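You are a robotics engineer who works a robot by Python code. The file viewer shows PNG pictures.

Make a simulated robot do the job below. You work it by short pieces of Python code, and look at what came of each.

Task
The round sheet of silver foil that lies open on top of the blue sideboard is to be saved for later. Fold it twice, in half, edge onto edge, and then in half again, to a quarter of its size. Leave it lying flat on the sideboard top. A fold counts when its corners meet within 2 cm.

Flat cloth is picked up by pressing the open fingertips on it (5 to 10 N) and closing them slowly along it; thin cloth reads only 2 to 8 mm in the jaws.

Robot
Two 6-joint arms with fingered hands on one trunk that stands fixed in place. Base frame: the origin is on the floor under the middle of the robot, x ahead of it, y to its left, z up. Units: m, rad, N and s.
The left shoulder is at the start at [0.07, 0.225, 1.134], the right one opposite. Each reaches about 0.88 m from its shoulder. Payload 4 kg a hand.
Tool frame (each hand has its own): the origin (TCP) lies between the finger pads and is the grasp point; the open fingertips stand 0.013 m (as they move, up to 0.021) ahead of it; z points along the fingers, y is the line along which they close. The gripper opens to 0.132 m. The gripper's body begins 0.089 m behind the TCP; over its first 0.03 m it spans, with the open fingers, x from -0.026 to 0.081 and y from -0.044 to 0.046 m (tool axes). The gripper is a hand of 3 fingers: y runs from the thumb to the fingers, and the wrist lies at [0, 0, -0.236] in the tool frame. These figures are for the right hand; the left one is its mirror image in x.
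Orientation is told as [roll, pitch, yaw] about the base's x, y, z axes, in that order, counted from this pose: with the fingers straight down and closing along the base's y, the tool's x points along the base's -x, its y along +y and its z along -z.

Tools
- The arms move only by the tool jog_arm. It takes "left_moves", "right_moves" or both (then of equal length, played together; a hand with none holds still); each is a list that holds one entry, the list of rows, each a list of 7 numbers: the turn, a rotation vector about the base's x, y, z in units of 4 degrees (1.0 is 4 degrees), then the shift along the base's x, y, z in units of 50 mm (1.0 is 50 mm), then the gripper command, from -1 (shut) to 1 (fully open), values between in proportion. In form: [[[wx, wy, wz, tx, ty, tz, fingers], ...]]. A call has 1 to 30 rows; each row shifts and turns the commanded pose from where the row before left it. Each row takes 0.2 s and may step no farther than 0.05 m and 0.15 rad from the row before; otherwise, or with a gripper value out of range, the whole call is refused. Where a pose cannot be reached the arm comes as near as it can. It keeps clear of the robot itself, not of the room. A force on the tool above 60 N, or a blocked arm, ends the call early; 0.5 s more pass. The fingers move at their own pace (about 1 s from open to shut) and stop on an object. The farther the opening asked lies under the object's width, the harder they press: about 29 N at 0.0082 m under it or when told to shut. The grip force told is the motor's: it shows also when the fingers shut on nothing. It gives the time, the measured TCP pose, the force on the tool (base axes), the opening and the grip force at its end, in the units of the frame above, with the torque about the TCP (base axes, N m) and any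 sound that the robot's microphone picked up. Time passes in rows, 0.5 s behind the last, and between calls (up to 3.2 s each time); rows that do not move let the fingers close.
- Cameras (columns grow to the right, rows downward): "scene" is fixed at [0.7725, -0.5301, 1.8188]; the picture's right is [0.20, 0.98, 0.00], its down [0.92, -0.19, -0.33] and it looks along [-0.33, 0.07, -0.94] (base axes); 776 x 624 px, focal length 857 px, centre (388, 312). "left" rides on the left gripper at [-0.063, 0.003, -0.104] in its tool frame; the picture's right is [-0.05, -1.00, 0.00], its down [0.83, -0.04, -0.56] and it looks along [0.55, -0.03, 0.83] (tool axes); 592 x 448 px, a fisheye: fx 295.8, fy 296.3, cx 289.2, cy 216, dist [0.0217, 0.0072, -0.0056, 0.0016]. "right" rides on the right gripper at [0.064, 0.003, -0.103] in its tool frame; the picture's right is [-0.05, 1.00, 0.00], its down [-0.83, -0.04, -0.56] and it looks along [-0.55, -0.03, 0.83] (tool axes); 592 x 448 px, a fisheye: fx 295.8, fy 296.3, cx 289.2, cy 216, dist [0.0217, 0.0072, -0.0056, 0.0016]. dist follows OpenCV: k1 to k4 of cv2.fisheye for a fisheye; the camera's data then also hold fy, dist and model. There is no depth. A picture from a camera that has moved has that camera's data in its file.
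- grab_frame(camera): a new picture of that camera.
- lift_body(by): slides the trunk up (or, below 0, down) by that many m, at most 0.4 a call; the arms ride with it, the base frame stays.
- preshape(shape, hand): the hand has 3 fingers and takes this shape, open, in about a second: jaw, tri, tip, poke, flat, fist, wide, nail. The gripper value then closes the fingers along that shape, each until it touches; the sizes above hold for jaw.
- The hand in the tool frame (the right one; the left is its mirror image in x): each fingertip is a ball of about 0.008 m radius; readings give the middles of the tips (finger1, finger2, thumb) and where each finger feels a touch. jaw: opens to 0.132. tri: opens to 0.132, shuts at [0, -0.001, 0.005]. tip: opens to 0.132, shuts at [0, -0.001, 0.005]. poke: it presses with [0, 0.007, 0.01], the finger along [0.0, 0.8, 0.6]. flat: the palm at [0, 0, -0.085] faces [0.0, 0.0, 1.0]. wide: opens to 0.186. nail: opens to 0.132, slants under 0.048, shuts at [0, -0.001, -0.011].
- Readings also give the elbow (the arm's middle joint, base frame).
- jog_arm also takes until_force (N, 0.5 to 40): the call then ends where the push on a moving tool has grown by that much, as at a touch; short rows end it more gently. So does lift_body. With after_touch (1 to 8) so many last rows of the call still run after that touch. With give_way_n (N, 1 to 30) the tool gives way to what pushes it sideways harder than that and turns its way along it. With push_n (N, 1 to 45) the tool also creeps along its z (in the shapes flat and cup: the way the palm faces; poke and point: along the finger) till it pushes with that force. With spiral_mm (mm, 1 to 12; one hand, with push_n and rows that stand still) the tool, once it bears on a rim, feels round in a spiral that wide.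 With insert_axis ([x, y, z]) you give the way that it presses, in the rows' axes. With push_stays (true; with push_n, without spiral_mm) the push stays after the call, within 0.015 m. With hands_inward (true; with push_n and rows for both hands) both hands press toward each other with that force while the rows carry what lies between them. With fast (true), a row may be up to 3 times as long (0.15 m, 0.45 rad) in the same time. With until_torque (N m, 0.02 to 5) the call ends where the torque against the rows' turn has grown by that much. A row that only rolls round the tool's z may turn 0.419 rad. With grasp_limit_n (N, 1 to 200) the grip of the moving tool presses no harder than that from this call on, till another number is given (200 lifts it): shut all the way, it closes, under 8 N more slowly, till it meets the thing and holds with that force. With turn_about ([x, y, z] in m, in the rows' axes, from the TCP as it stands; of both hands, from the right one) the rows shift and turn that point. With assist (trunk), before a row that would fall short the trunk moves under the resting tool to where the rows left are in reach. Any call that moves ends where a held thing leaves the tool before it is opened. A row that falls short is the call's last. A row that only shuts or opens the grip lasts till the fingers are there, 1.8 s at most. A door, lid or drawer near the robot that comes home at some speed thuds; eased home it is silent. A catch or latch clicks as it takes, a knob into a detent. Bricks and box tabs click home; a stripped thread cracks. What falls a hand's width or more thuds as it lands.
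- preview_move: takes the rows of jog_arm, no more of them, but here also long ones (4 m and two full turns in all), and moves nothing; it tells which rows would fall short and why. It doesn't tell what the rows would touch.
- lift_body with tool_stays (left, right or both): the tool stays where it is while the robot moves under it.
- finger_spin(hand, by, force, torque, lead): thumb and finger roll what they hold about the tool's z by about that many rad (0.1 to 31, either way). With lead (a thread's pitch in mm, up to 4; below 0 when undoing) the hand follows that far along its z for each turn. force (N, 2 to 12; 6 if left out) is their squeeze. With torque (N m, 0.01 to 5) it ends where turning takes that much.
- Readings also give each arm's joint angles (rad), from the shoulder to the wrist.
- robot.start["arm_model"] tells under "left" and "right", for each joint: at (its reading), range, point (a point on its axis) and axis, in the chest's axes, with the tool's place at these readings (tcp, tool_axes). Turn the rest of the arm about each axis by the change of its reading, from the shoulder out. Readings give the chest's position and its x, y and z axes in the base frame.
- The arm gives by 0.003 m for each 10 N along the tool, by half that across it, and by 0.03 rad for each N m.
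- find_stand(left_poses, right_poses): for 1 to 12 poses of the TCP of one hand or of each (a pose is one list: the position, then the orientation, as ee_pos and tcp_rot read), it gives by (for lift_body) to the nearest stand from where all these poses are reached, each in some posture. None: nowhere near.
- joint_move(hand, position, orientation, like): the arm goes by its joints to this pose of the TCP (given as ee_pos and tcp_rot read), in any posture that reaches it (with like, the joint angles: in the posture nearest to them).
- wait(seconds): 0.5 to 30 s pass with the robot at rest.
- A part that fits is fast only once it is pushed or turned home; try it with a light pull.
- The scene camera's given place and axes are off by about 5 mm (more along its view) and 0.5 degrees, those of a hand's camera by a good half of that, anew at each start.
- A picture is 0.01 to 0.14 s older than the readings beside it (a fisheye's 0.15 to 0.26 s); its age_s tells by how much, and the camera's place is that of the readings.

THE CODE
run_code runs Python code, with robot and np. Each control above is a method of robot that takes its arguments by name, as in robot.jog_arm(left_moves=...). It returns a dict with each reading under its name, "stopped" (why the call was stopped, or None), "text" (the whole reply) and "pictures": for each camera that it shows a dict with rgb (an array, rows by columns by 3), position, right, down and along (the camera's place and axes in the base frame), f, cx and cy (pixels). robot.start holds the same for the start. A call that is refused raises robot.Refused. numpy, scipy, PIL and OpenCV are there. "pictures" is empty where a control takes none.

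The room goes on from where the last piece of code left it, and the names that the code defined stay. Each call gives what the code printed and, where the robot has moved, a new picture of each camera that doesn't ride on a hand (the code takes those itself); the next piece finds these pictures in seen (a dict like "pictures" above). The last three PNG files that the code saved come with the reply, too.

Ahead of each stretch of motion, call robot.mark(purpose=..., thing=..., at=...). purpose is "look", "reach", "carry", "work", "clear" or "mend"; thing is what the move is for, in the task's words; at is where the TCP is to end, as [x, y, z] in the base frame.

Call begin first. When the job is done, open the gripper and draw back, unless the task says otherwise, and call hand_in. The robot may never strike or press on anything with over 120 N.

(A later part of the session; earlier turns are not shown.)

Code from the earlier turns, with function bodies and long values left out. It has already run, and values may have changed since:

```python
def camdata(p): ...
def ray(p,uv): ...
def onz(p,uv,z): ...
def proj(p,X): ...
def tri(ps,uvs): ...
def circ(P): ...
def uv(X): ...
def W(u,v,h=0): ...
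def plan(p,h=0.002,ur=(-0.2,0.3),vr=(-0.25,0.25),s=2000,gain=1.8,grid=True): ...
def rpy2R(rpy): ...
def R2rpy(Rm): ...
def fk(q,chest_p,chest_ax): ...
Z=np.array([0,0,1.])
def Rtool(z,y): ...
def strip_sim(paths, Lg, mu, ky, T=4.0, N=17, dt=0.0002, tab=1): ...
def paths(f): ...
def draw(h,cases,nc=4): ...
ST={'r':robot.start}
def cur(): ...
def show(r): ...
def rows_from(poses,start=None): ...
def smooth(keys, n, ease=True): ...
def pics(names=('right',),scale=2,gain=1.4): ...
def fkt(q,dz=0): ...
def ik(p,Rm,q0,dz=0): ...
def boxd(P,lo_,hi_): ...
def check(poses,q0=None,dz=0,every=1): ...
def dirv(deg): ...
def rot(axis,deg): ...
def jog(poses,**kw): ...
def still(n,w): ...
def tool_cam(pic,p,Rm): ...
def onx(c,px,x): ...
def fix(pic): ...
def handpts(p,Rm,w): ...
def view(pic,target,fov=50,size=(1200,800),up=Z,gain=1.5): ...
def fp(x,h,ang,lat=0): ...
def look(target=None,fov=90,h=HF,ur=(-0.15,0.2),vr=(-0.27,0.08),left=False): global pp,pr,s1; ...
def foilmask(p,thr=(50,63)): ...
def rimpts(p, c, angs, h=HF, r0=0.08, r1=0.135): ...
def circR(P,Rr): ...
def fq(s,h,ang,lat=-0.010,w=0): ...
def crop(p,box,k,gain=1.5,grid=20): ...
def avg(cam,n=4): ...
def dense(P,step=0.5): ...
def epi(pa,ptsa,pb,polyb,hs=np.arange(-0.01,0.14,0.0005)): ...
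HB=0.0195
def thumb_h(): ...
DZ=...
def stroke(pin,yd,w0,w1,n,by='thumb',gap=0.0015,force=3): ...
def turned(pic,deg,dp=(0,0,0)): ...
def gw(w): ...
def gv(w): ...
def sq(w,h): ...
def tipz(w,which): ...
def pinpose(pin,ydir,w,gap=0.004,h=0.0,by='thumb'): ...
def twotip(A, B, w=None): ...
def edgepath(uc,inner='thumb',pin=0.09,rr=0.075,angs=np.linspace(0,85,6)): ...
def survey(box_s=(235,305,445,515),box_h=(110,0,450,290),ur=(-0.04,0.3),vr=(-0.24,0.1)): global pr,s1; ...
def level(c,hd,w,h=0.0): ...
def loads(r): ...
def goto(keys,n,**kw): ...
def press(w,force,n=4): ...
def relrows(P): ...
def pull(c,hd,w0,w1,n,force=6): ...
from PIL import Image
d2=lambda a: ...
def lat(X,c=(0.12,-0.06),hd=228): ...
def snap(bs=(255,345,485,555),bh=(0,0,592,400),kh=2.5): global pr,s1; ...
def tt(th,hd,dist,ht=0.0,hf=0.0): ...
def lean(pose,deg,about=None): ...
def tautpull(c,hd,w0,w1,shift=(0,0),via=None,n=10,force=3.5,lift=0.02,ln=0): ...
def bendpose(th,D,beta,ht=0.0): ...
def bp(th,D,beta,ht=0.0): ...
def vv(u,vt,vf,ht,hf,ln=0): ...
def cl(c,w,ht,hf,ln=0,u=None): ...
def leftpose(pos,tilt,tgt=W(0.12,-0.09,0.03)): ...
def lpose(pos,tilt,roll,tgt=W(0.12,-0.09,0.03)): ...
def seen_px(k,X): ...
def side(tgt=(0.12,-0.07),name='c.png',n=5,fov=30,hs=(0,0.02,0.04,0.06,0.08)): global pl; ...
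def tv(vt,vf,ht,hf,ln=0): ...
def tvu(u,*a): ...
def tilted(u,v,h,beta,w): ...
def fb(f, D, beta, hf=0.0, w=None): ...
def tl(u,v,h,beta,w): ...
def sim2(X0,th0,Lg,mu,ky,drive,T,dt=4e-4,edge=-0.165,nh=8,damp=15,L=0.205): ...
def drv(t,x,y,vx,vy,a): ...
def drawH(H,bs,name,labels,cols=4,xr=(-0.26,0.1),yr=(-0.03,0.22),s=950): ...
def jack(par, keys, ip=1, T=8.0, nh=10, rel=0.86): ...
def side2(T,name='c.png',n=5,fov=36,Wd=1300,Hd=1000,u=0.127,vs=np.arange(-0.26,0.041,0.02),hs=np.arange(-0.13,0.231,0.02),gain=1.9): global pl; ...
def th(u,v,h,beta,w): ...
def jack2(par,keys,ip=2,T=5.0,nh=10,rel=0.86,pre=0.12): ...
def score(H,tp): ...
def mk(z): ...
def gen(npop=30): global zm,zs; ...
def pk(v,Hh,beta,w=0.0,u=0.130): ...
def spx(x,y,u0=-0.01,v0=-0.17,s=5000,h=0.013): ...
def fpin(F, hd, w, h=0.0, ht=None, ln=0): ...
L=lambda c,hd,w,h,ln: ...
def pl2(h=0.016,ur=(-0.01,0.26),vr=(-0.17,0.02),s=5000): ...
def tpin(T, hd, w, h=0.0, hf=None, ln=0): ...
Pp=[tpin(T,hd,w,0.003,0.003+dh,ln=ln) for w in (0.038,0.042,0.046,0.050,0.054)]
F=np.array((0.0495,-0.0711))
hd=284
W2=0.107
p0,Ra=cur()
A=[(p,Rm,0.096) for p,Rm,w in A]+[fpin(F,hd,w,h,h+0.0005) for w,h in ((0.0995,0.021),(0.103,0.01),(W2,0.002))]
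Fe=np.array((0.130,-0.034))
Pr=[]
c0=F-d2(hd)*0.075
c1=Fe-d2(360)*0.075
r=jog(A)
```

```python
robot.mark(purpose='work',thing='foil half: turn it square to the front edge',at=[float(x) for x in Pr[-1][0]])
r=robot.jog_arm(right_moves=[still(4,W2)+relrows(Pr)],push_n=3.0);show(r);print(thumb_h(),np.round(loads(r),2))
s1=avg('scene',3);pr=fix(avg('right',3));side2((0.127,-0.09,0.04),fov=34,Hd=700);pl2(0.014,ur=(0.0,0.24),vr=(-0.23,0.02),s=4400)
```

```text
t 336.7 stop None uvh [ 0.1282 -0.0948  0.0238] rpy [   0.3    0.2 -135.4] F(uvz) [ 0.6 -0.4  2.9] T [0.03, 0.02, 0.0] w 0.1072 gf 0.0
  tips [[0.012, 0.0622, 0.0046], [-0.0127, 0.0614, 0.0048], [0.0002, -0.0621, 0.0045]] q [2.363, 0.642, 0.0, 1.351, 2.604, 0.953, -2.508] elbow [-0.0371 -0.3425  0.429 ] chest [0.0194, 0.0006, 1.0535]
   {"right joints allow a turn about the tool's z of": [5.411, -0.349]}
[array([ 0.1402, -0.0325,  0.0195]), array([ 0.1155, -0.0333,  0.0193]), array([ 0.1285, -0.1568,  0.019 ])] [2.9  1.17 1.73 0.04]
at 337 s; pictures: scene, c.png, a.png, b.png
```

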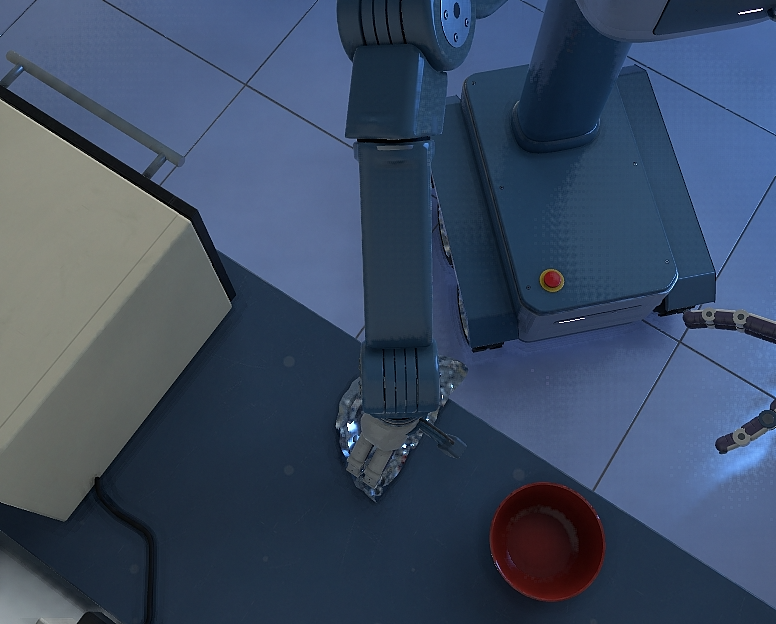

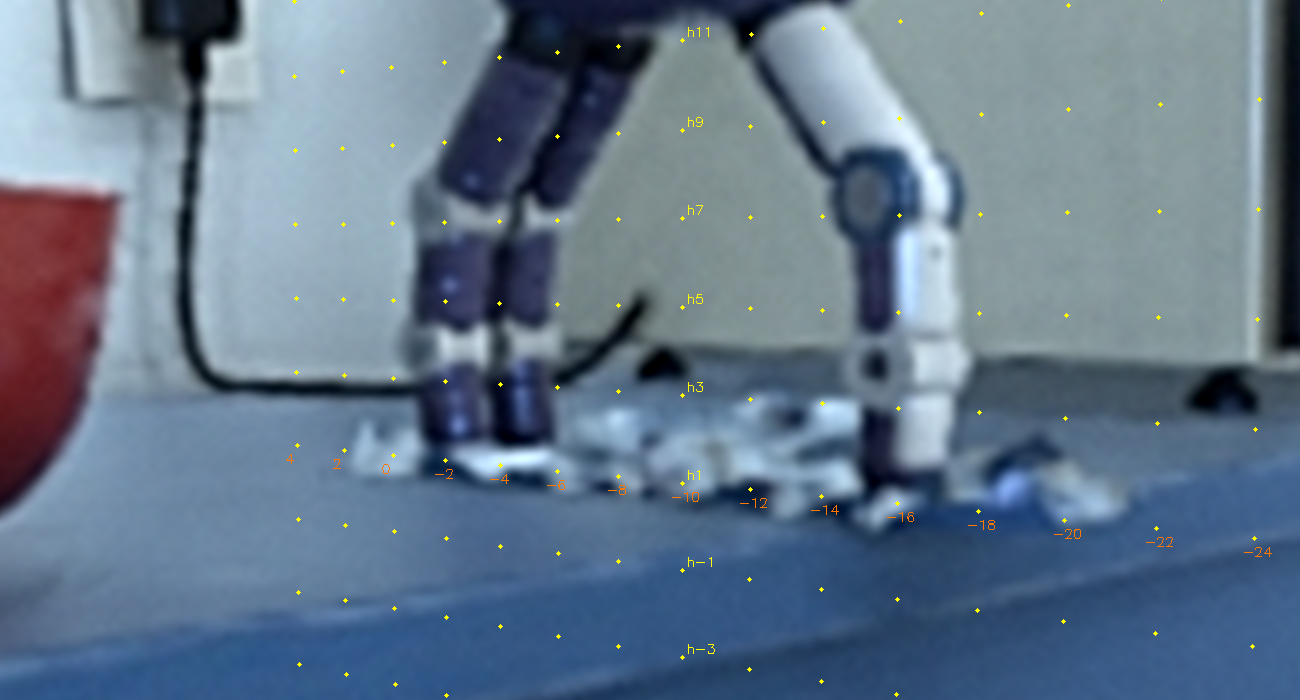

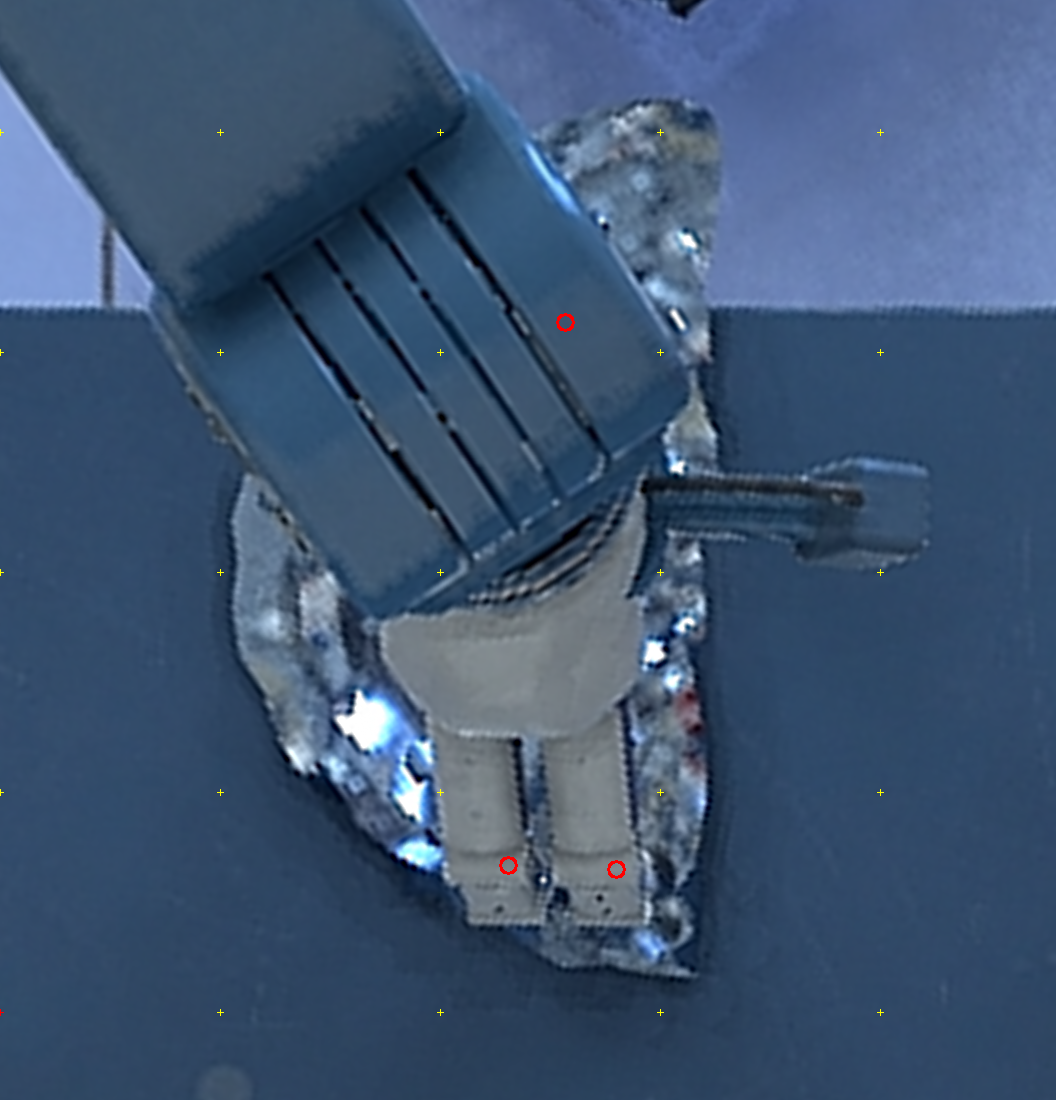

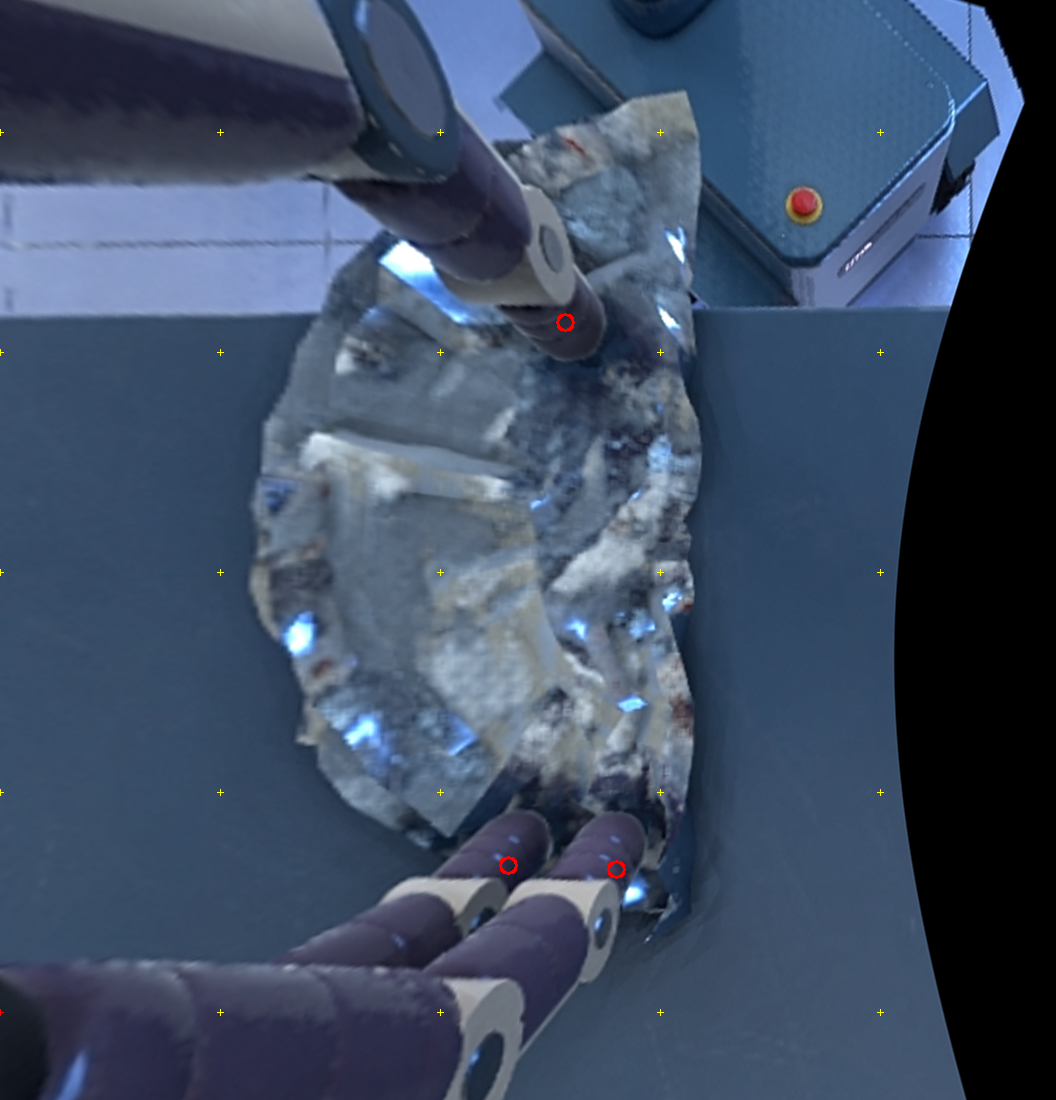

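```python
D2=0.125
def fb2(f,D_,beta,hd=360.0,hf=0.0,w=None):
    b=np.radians(beta);Bf=W(f[0],f[1],HB+hf);At=Bf+D_*(-np.cos(b)*dirv(hd)-np.sin(b)*Z)
    p,Rm,w_=twotip(At,Bf);return (p,Rm,w_ if w is None else w)
ss=np.linspace(0,1,11);ee=0.5*ss+0.5*(1-np.cos(np.pi*ss))/2
P=[fb2((0.128,-0.033-0.0545*e),D2,-min(1,s*4)*2.0,359.6+0.7*e,0,W2) for s,e in zip(ss,ee)]
robot.mark(purpose='work',thing='foil half: slide its middle onto the front edge',at=[float(x) for x in P[-1][0]])
r=robot.jog_arm(right_moves=[relrows(P)],push_n=2.3);show(r);print(thumb_h(),np.round(loads(r),2))
s1=avg('scene',3);pr=fix(avg('right',3));side2((0.127,-0.15,0.01),fov=34,Hd=700);pl2(0.012,ur=(0.0,0.24),vr=(-0.28,-0.03),s=4400)
```

```text
t 339.3 stop None uvh [ 0.1295 -0.1497  0.0238] rpy [  -1.3    0.1 -134.8] F(uvz) [0.9 0.1 1.1] T [-0.08, -0.09, 0.04] w 0.1072 gf 0.1
  tips [[0.0115, 0.0606, 0.0045], [-0.0127, 0.0614, 0.0048], [-0.0001, -0.0634, 0.0043]] q [2.498, 0.675, 0.0, 1.587, 2.48, 0.911, -2.361] elbow [-0.0629 -0.3544  0.4454] chest [0.0195, 0.0005, 1.0535]
   {"right joints allow a turn about the tool's z of": [5.411, -0.524]}
[array([ 0.1416, -0.0893,  0.018 ]), array([ 0.1174, -0.0883,  0.0176]), array([ 0.1288, -0.2132,  0.0209])] [ 1.1   1.51 -0.41 -0.12]
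at 339 s; pictures: scene, c.png, a.png, b.png
```

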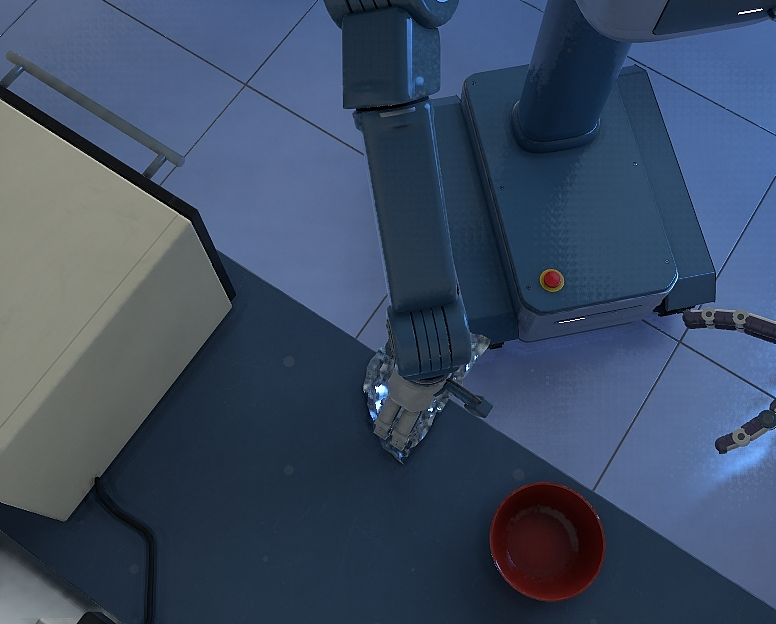

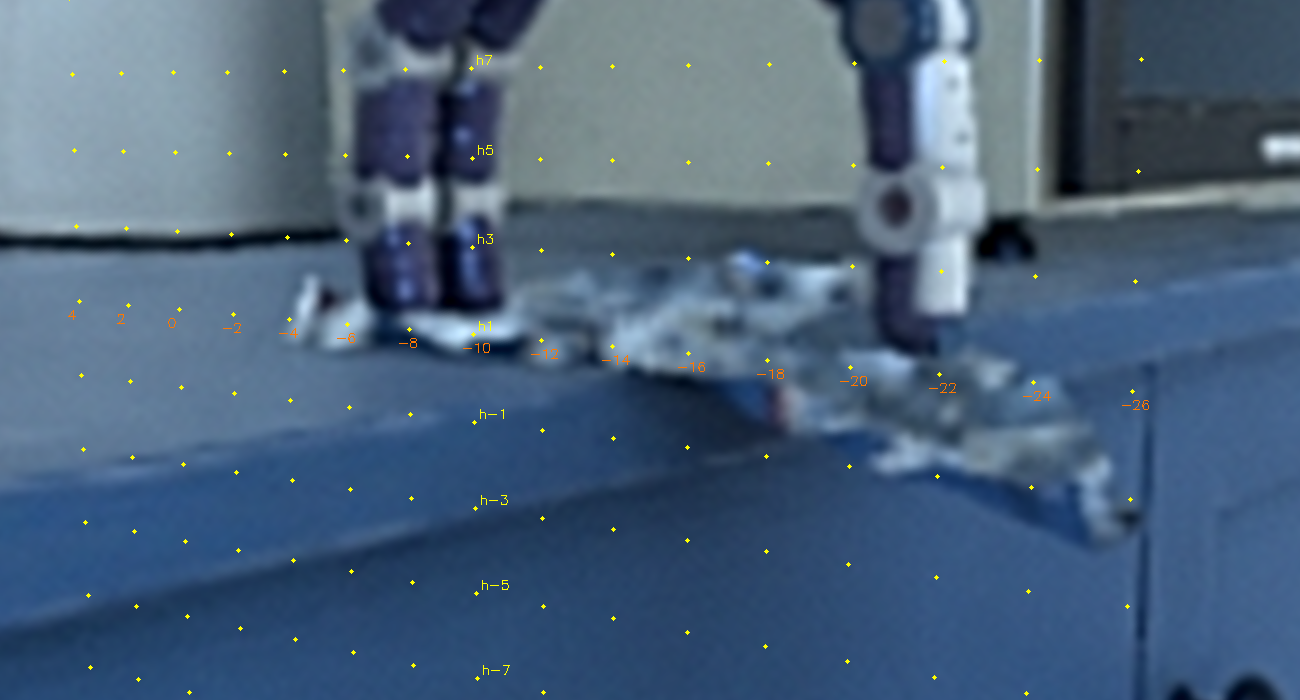

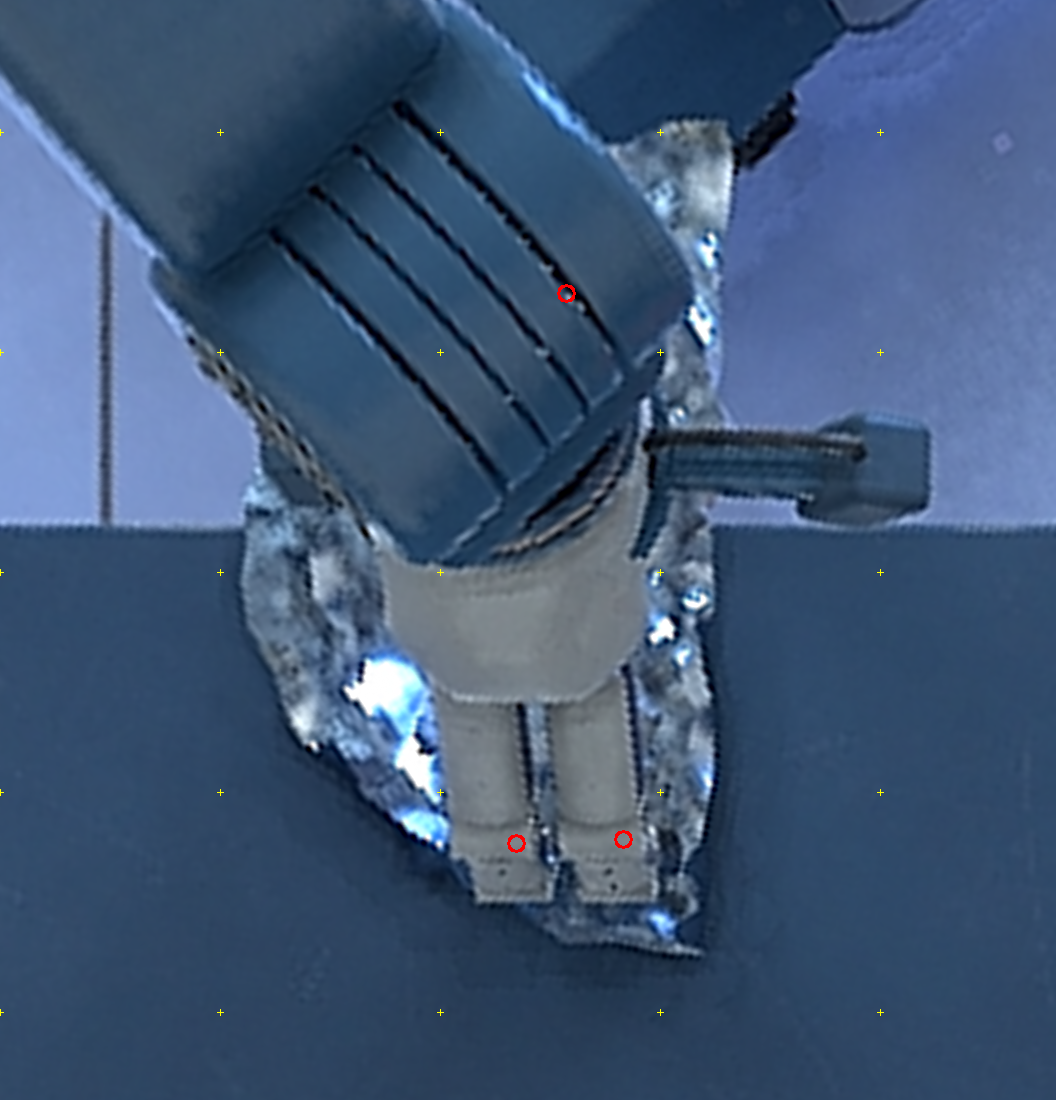

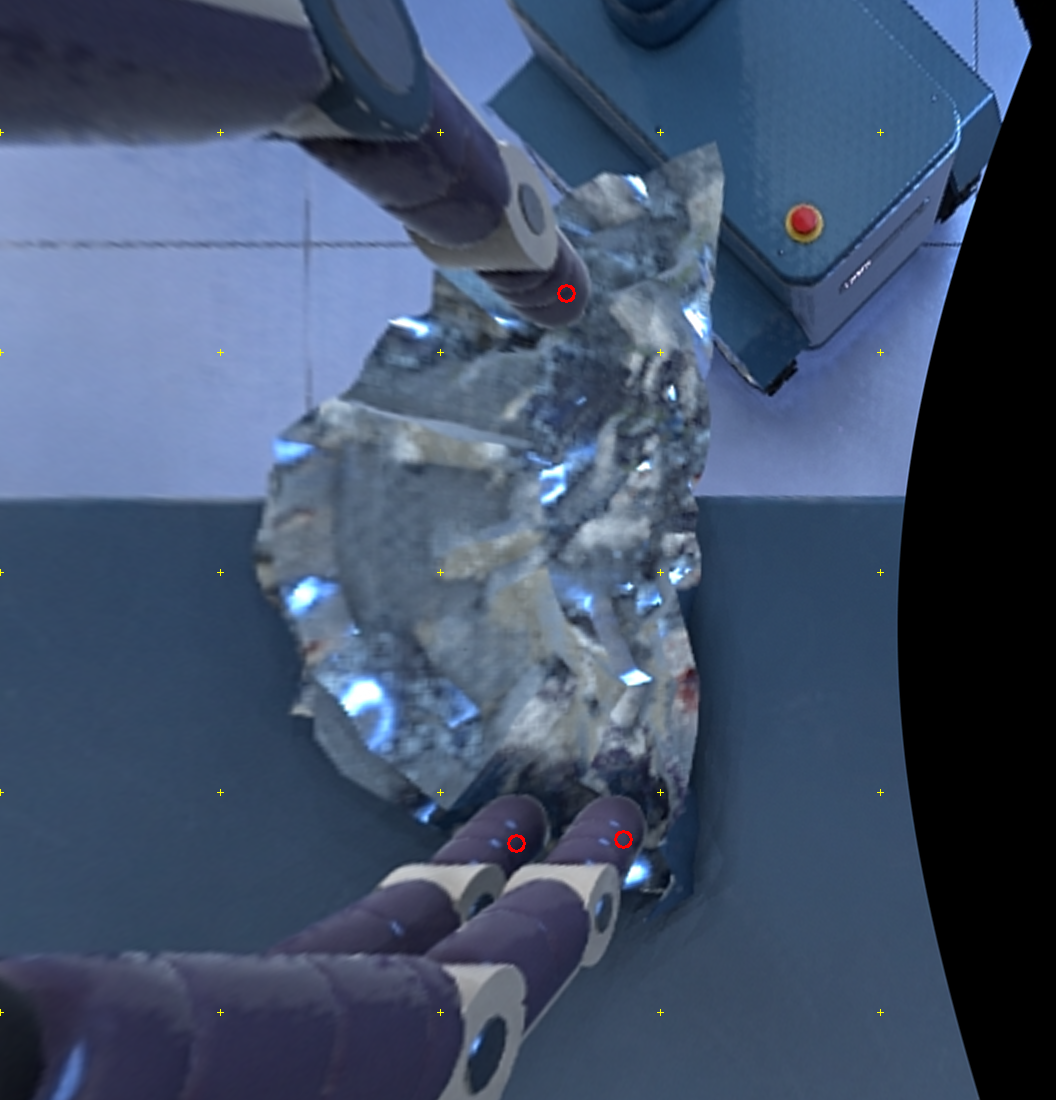

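```python
bs=np.linspace(-2,45,12)
P=[fb2((0.1295,-0.0888),D2,b,360.2+min(1,i/2)*0.8,0,W2) for i,b in enumerate(bs)]
print(robot.preview_move(right_moves=[relrows(P)])['text'])
robot.mark(purpose='work',thing='foil half: crease its middle over the front edge',at=[float(x) for x in P[-1][0]])
r=robot.jog_arm(right_moves=[relrows(P)],push_n=2.2);show(r);print(thumb_h(),np.round(loads(r),2))
snap(bs=(300,300,530,490),bh=(0,0,592,448)); side2((0.127,-0.15,-0.03),fov=34,Hd=900)
Image.fromarray(plan(s1,0.012,(0.0,0.24),(-0.23,-0.03),4400,1.5)).save('a.png')
```

```text
every row is in reach
right fingertips at the last pose, as now bent (base frame): [[0.578, -0.474, 0.807], [0.562, -0.491, 0.807], [0.507, -0.422, 0.719]]
t 341.9 stop None uvh [ 0.1286 -0.1346 -0.0225] rpy [  45.5   -0.2 -133.9] F(uvz) [0.1 0.3 0.7] T [-0.03, -0.02, 0.0] w 0.1073 gf 0.1
  tips [[0.0124, 0.0617, 0.0058], [-0.0125, 0.062, 0.0053], [-0.0002, -0.0614, 0.0042]] q [2.381, 0.632, 0.0, 2.126, 0.672, 0.885, -0.602] elbow [-0.0386 -0.3453  0.434 ] chest [0.0209, -0.0005, 1.0544]
   {"right joints allow a turn about the tool's z of": [3.491, -2.269]}
[array([ 0.1424, -0.0875,  0.0174]), array([ 0.1175, -0.087 ,  0.0181]), array([ 0.1272, -0.1746, -0.0692])] [ 0.7   0.63  0.07 -0.04]
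at 342 s; pictures: scene, b.png, c.png, a.png
```

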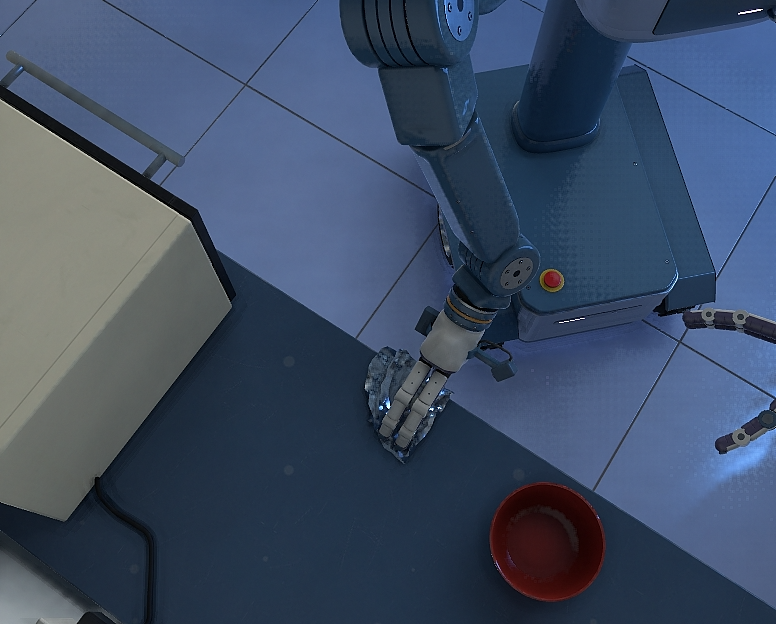

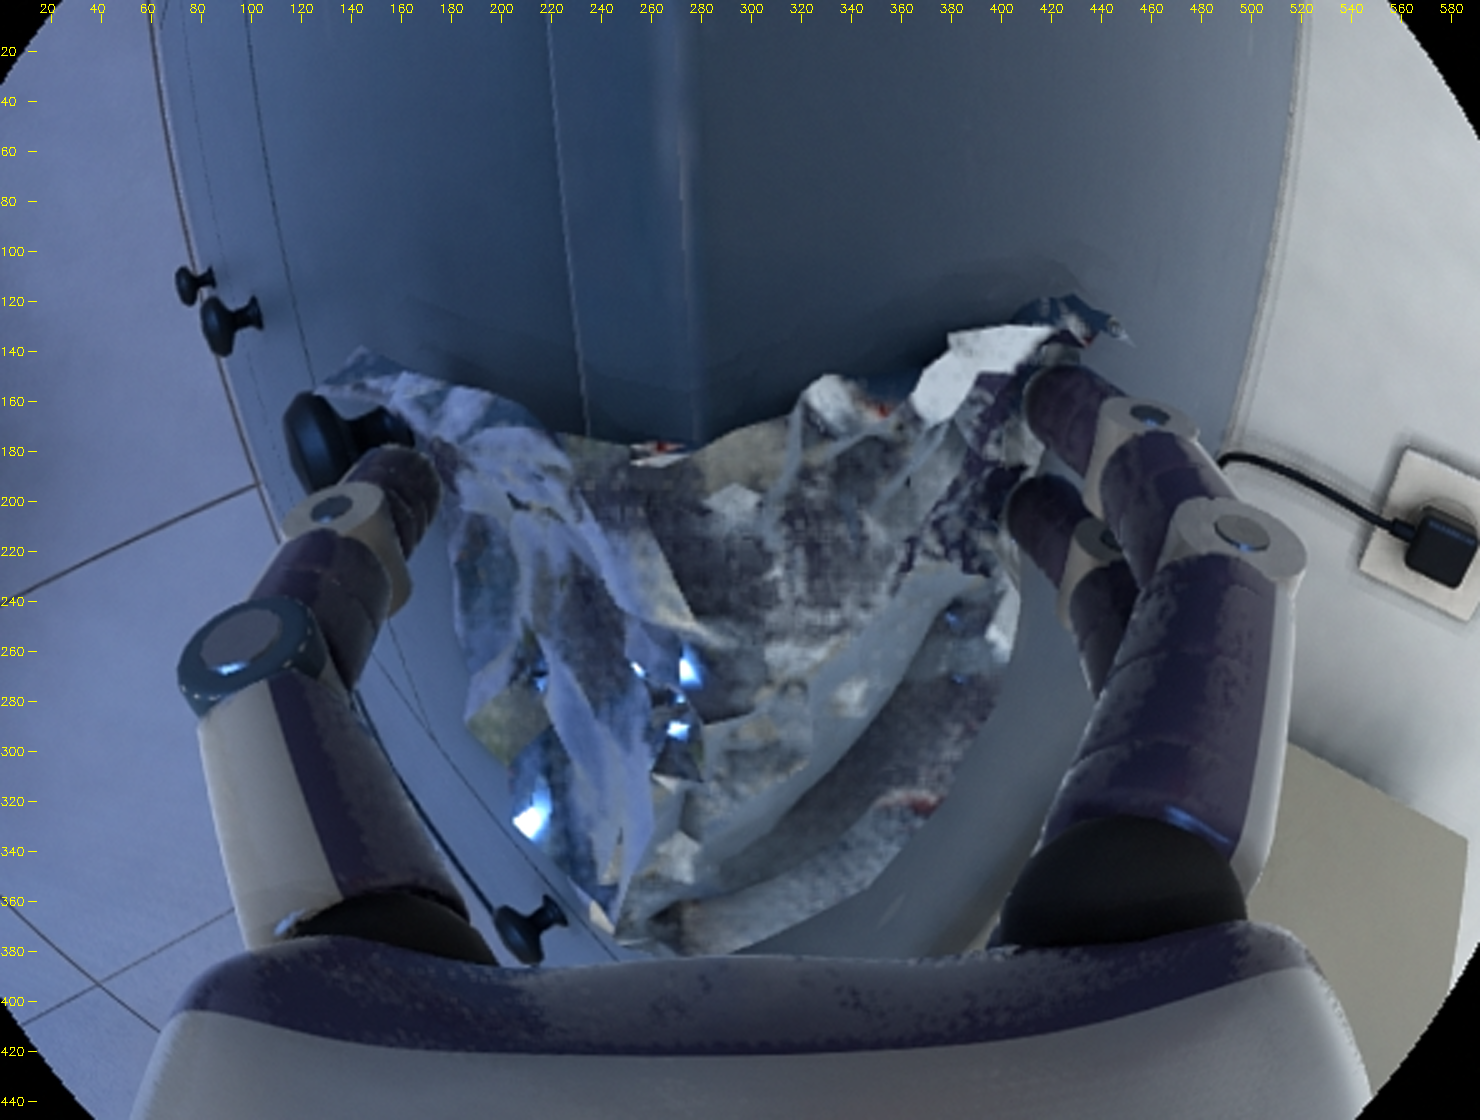

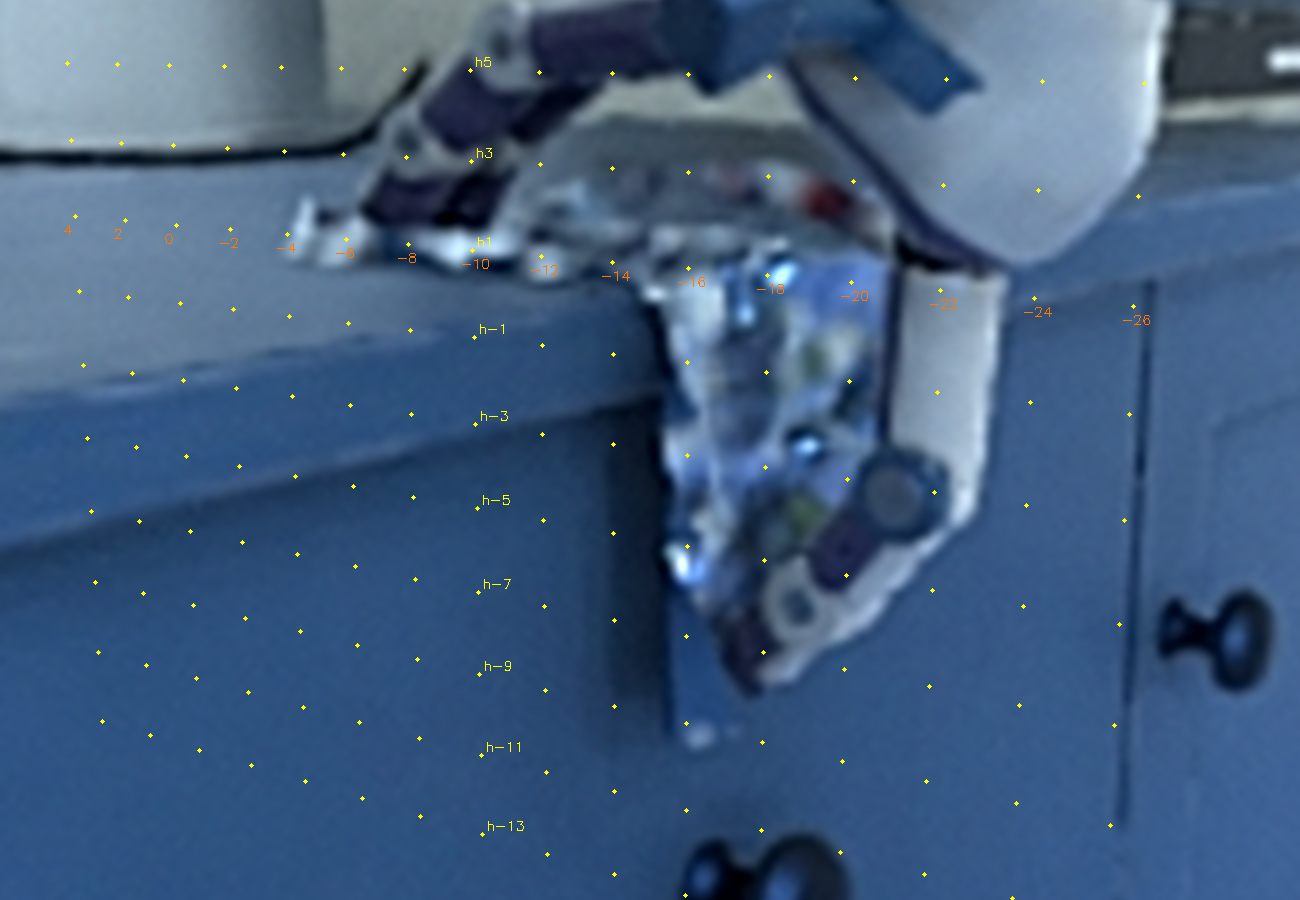

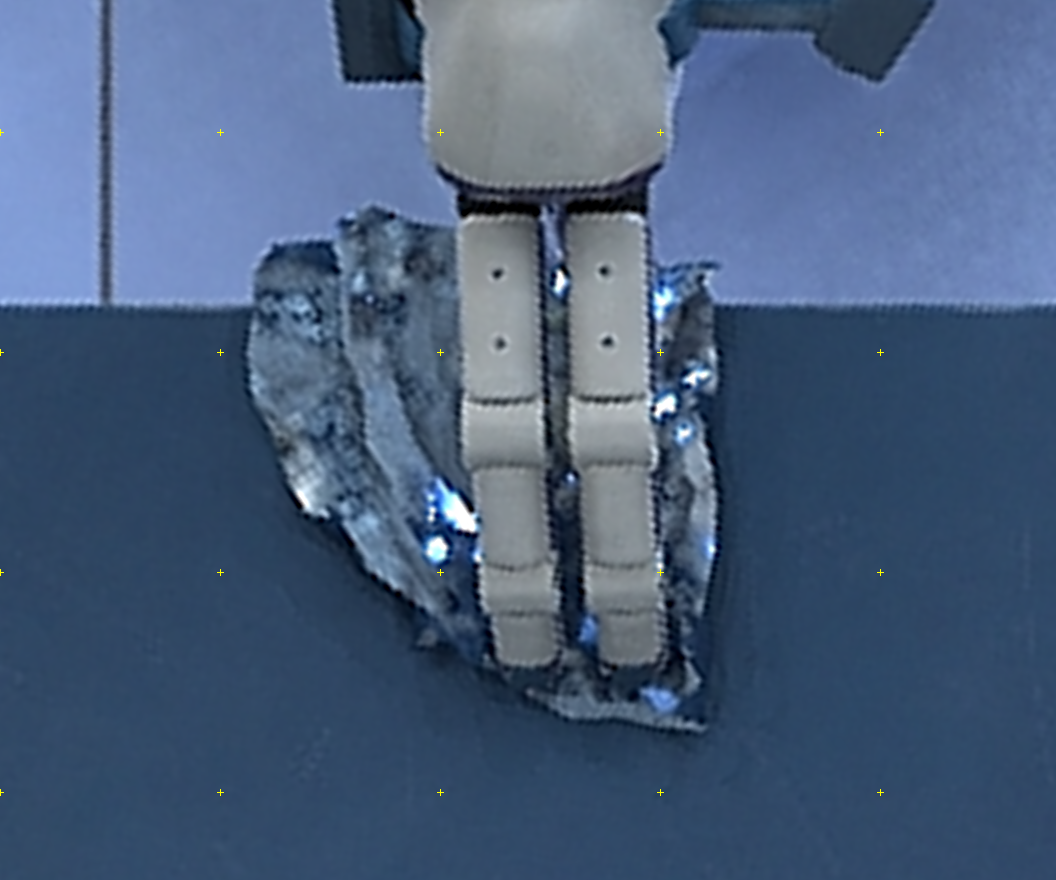

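```python
bs=np.linspace(45.3,-3,11)
P=[fb2((0.130,-0.0873),D2,b,361.0,-min(1,i/3)*0.0005,W2) for i,b in enumerate(bs)]
print(robot.preview_move(right_moves=[relrows(P)])['text'])
robot.mark(purpose='mend',thing='foil half: bring it back onto the top to refold it',at=[float(x) for x in fb2((0.13,-0.03),D2,0)[0]])
r=robot.jog_arm(right_moves=[relrows(P)]);show(r);print(thumb_h(),np.round(loads(r),2))
s1=avg('scene',3);pr=fix(avg('right',3));side2((0.127,-0.15,0.0),fov=34,Hd=800);pl2(0.012,ur=(0.0,0.24),vr=(-0.28,-0.03),s=4400)
```

```text
every row is in reach
right fingertips at the last pose, as now bent (base frame): [[0.579, -0.474, 0.809], [0.562, -0.492, 0.809], [0.481, -0.397, 0.816]]
t 344.9 stop None uvh [ 0.1266 -0.1505  0.028 ] rpy [  -2.9    0.  -133.8] F(uvz) [-0.4 -0.2  1. ] T [-0.06, -0.04, 0.03] w 0.1074 gf 0.0
  tips [[0.0124, 0.0617, 0.0058], [-0.0125, 0.062, 0.0053], [-0.0002, -0.0614, 0.0042]] q [2.487, 0.679, 0.0, 1.557, 2.512, 0.944, -2.414] elbow [-0.0648 -0.353   0.4431] chest [0.0193, -0.0002, 1.0533]
   {"right joints allow a turn about the tool's z of": [5.411, -0.524]}
[array([ 0.1407, -0.0896,  0.0191]), array([ 0.1159, -0.0886,  0.0195]), array([ 0.1247, -0.212 ,  0.0269])] [ 1.    1.06 -0.06 -0.07]
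at 345 s; pictures: scene, c.png, a.png, b.png
```

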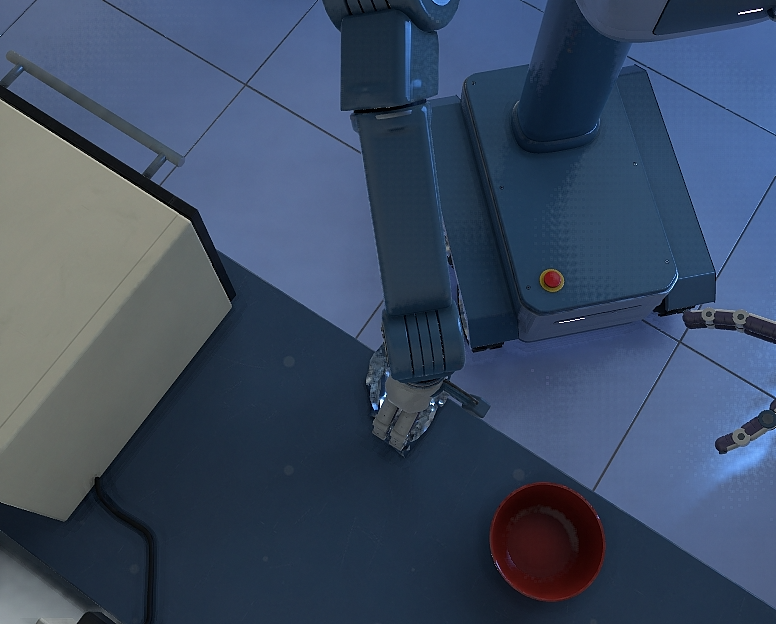

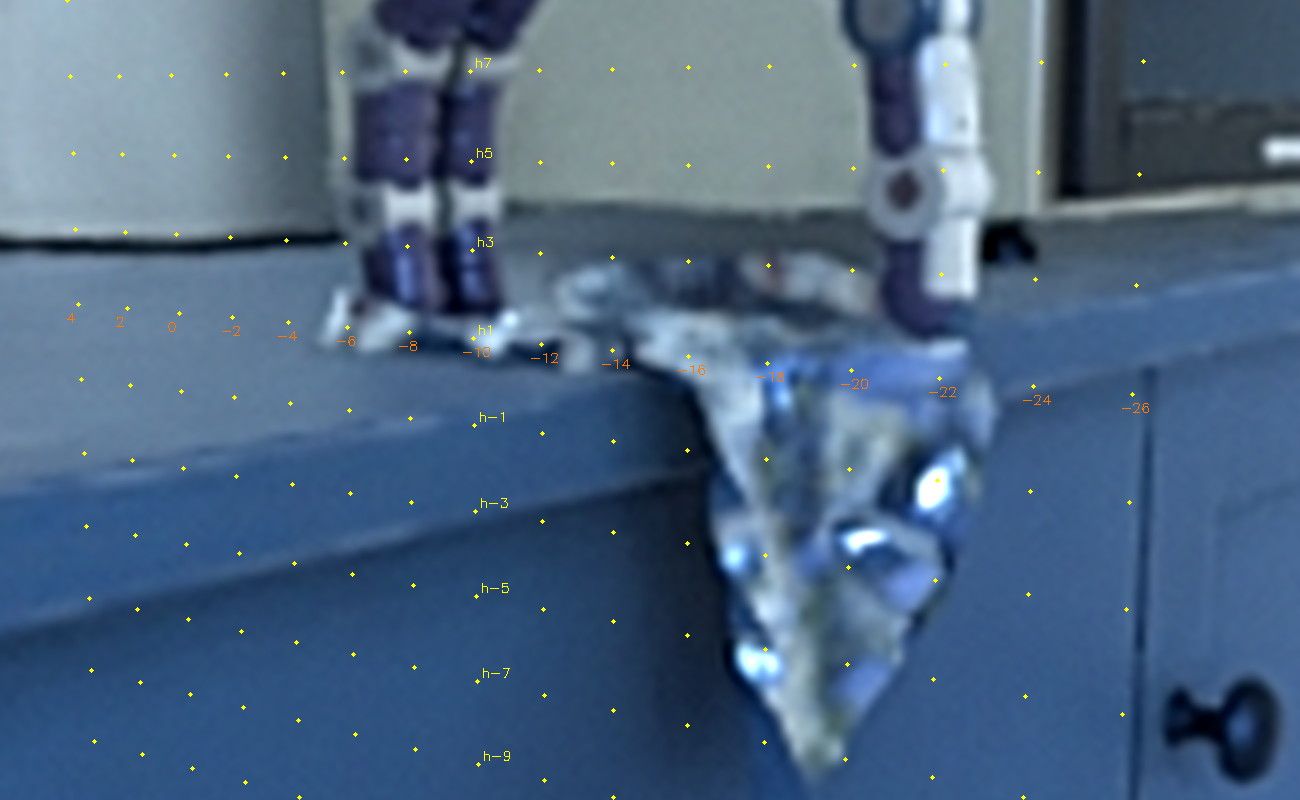

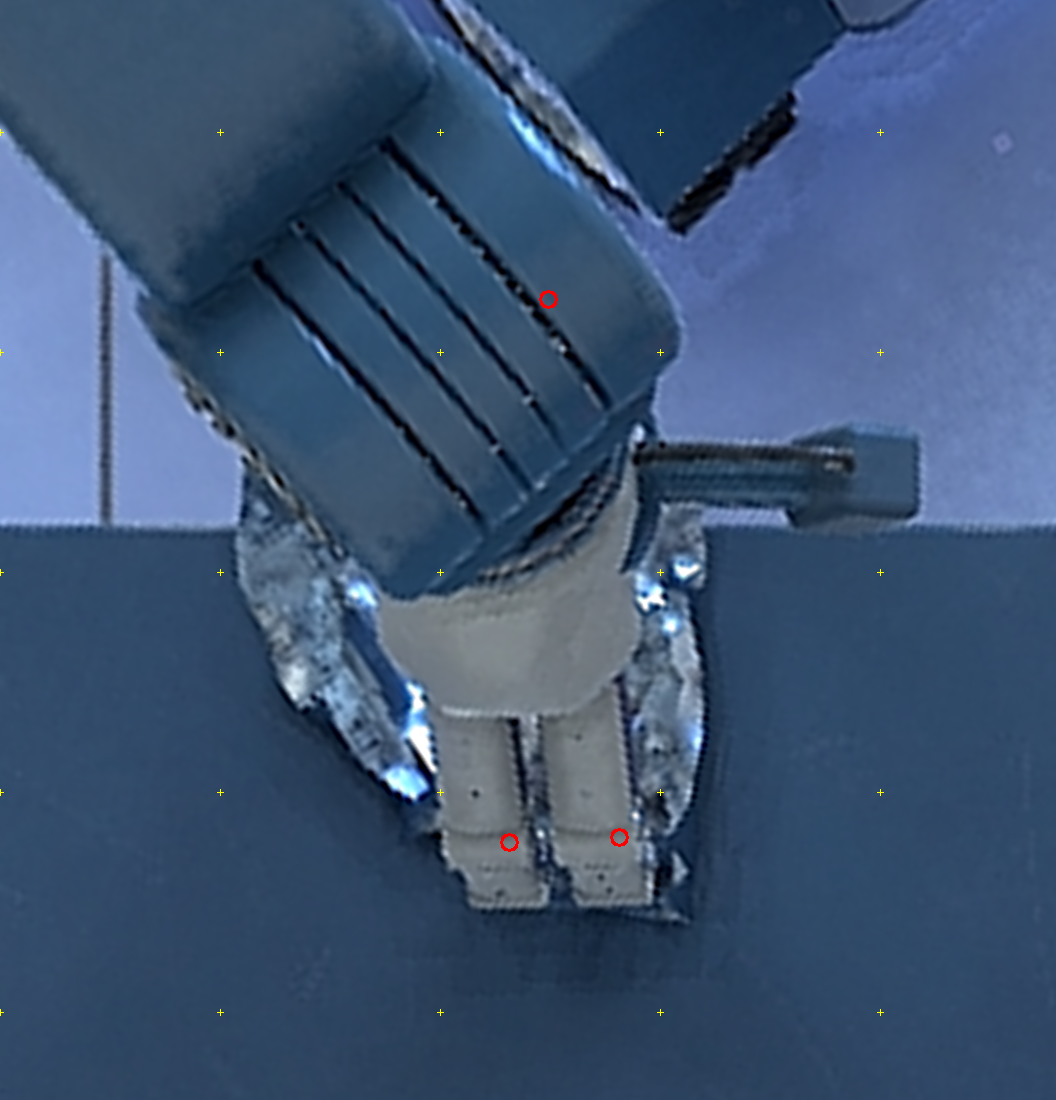

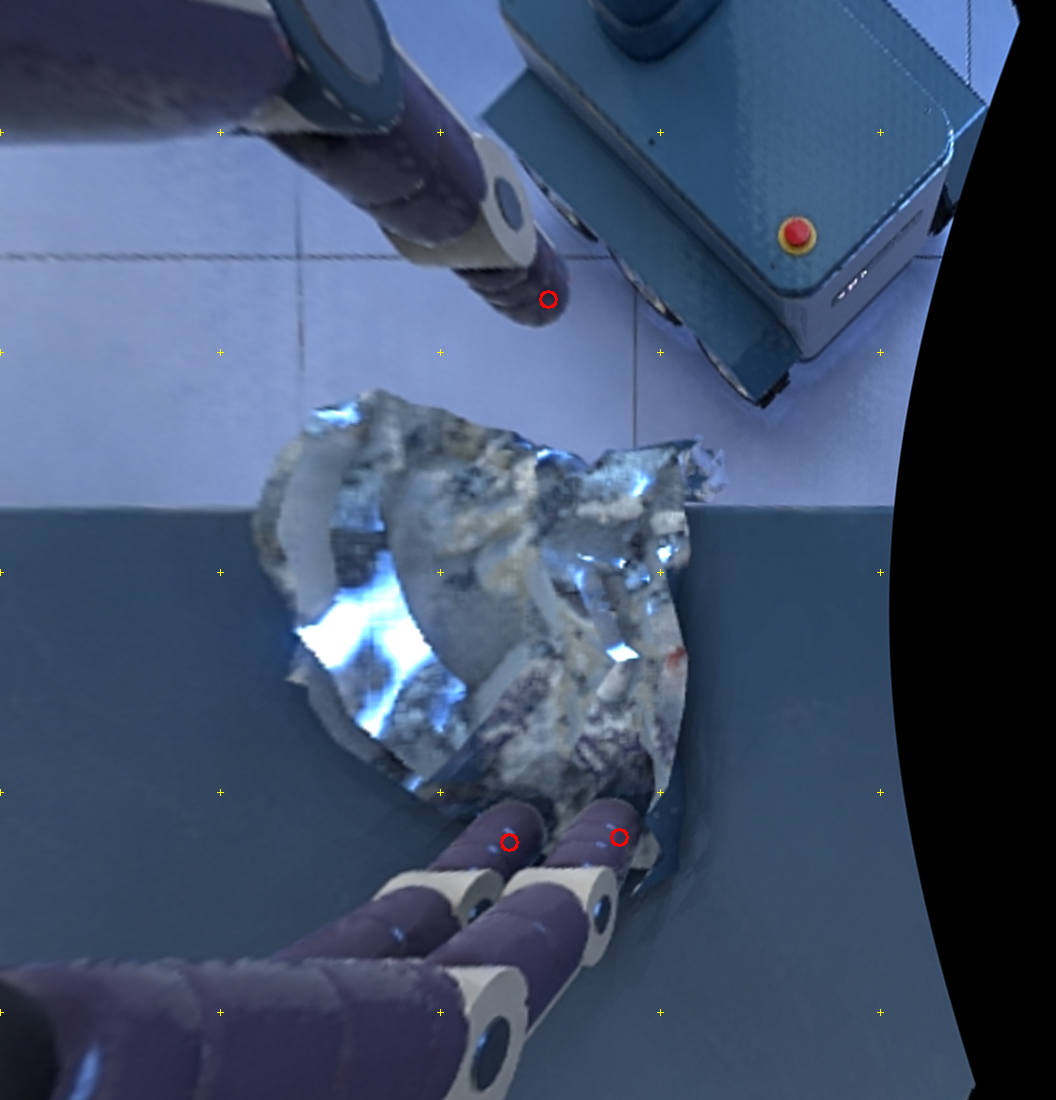

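```python
ss=np.linspace(0,1,13);ee=0.5*ss+0.5*(1-np.cos(np.pi*ss))/2
P=[fb2((0.128,-0.089+0.068*e),D2,-3-min(1,s*3)*3.0,361.0,0,W2) for s,e in zip(ss,ee)]
print(robot.preview_move(right_moves=[relrows(P)])['text'])
r=robot.jog_arm(right_moves=[still(2,W2)+relrows(P)],push_n=2.6);show(r);print(thumb_h(),np.round(loads(r),2))
s1=avg('scene',3);pr=fix(avg('right',3));side2((0.127,-0.11,0.03),fov=34,Hd=800);pl2(0.012,ur=(0.0,0.24),vr=(-0.23,0.02),s=4400)
```

```text
every row is in reach
right fingertips at the last pose, as now bent (base frame): [[0.627, -0.522, 0.809], [0.61, -0.54, 0.809], [0.53, -0.445, 0.822]]
t 348.2 stop None uvh [ 0.1272 -0.0822  0.0302] rpy [  -5.4    0.1 -134.1] F(uvz) [-0.3 -0.7  3. ] T [-0.14, -0.18, -0.02] w 0.1084 gf 0.0
  tips [[0.0123, 0.0623, 0.0065], [-0.0123, 0.0617, 0.0046], [-0.0002, -0.0614, 0.0042]] q [2.25, 0.616, 0.0, 1.127, 2.772, 1.131, -2.686] elbow [-0.0159 -0.331   0.4046] chest [0.0188, 0.0001, 1.0533]
   {"right joints allow a turn about the tool's z of": [5.585, -0.175]}
[array([ 0.1409, -0.021 ,  0.0179]), array([ 0.1163, -0.0209,  0.0198]), array([ 0.1256, -0.1437,  0.0318])] [ 3.    3.29 -0.29 -0.23]
at 348 s; pictures: scene, c.png, a.png, b.png
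```

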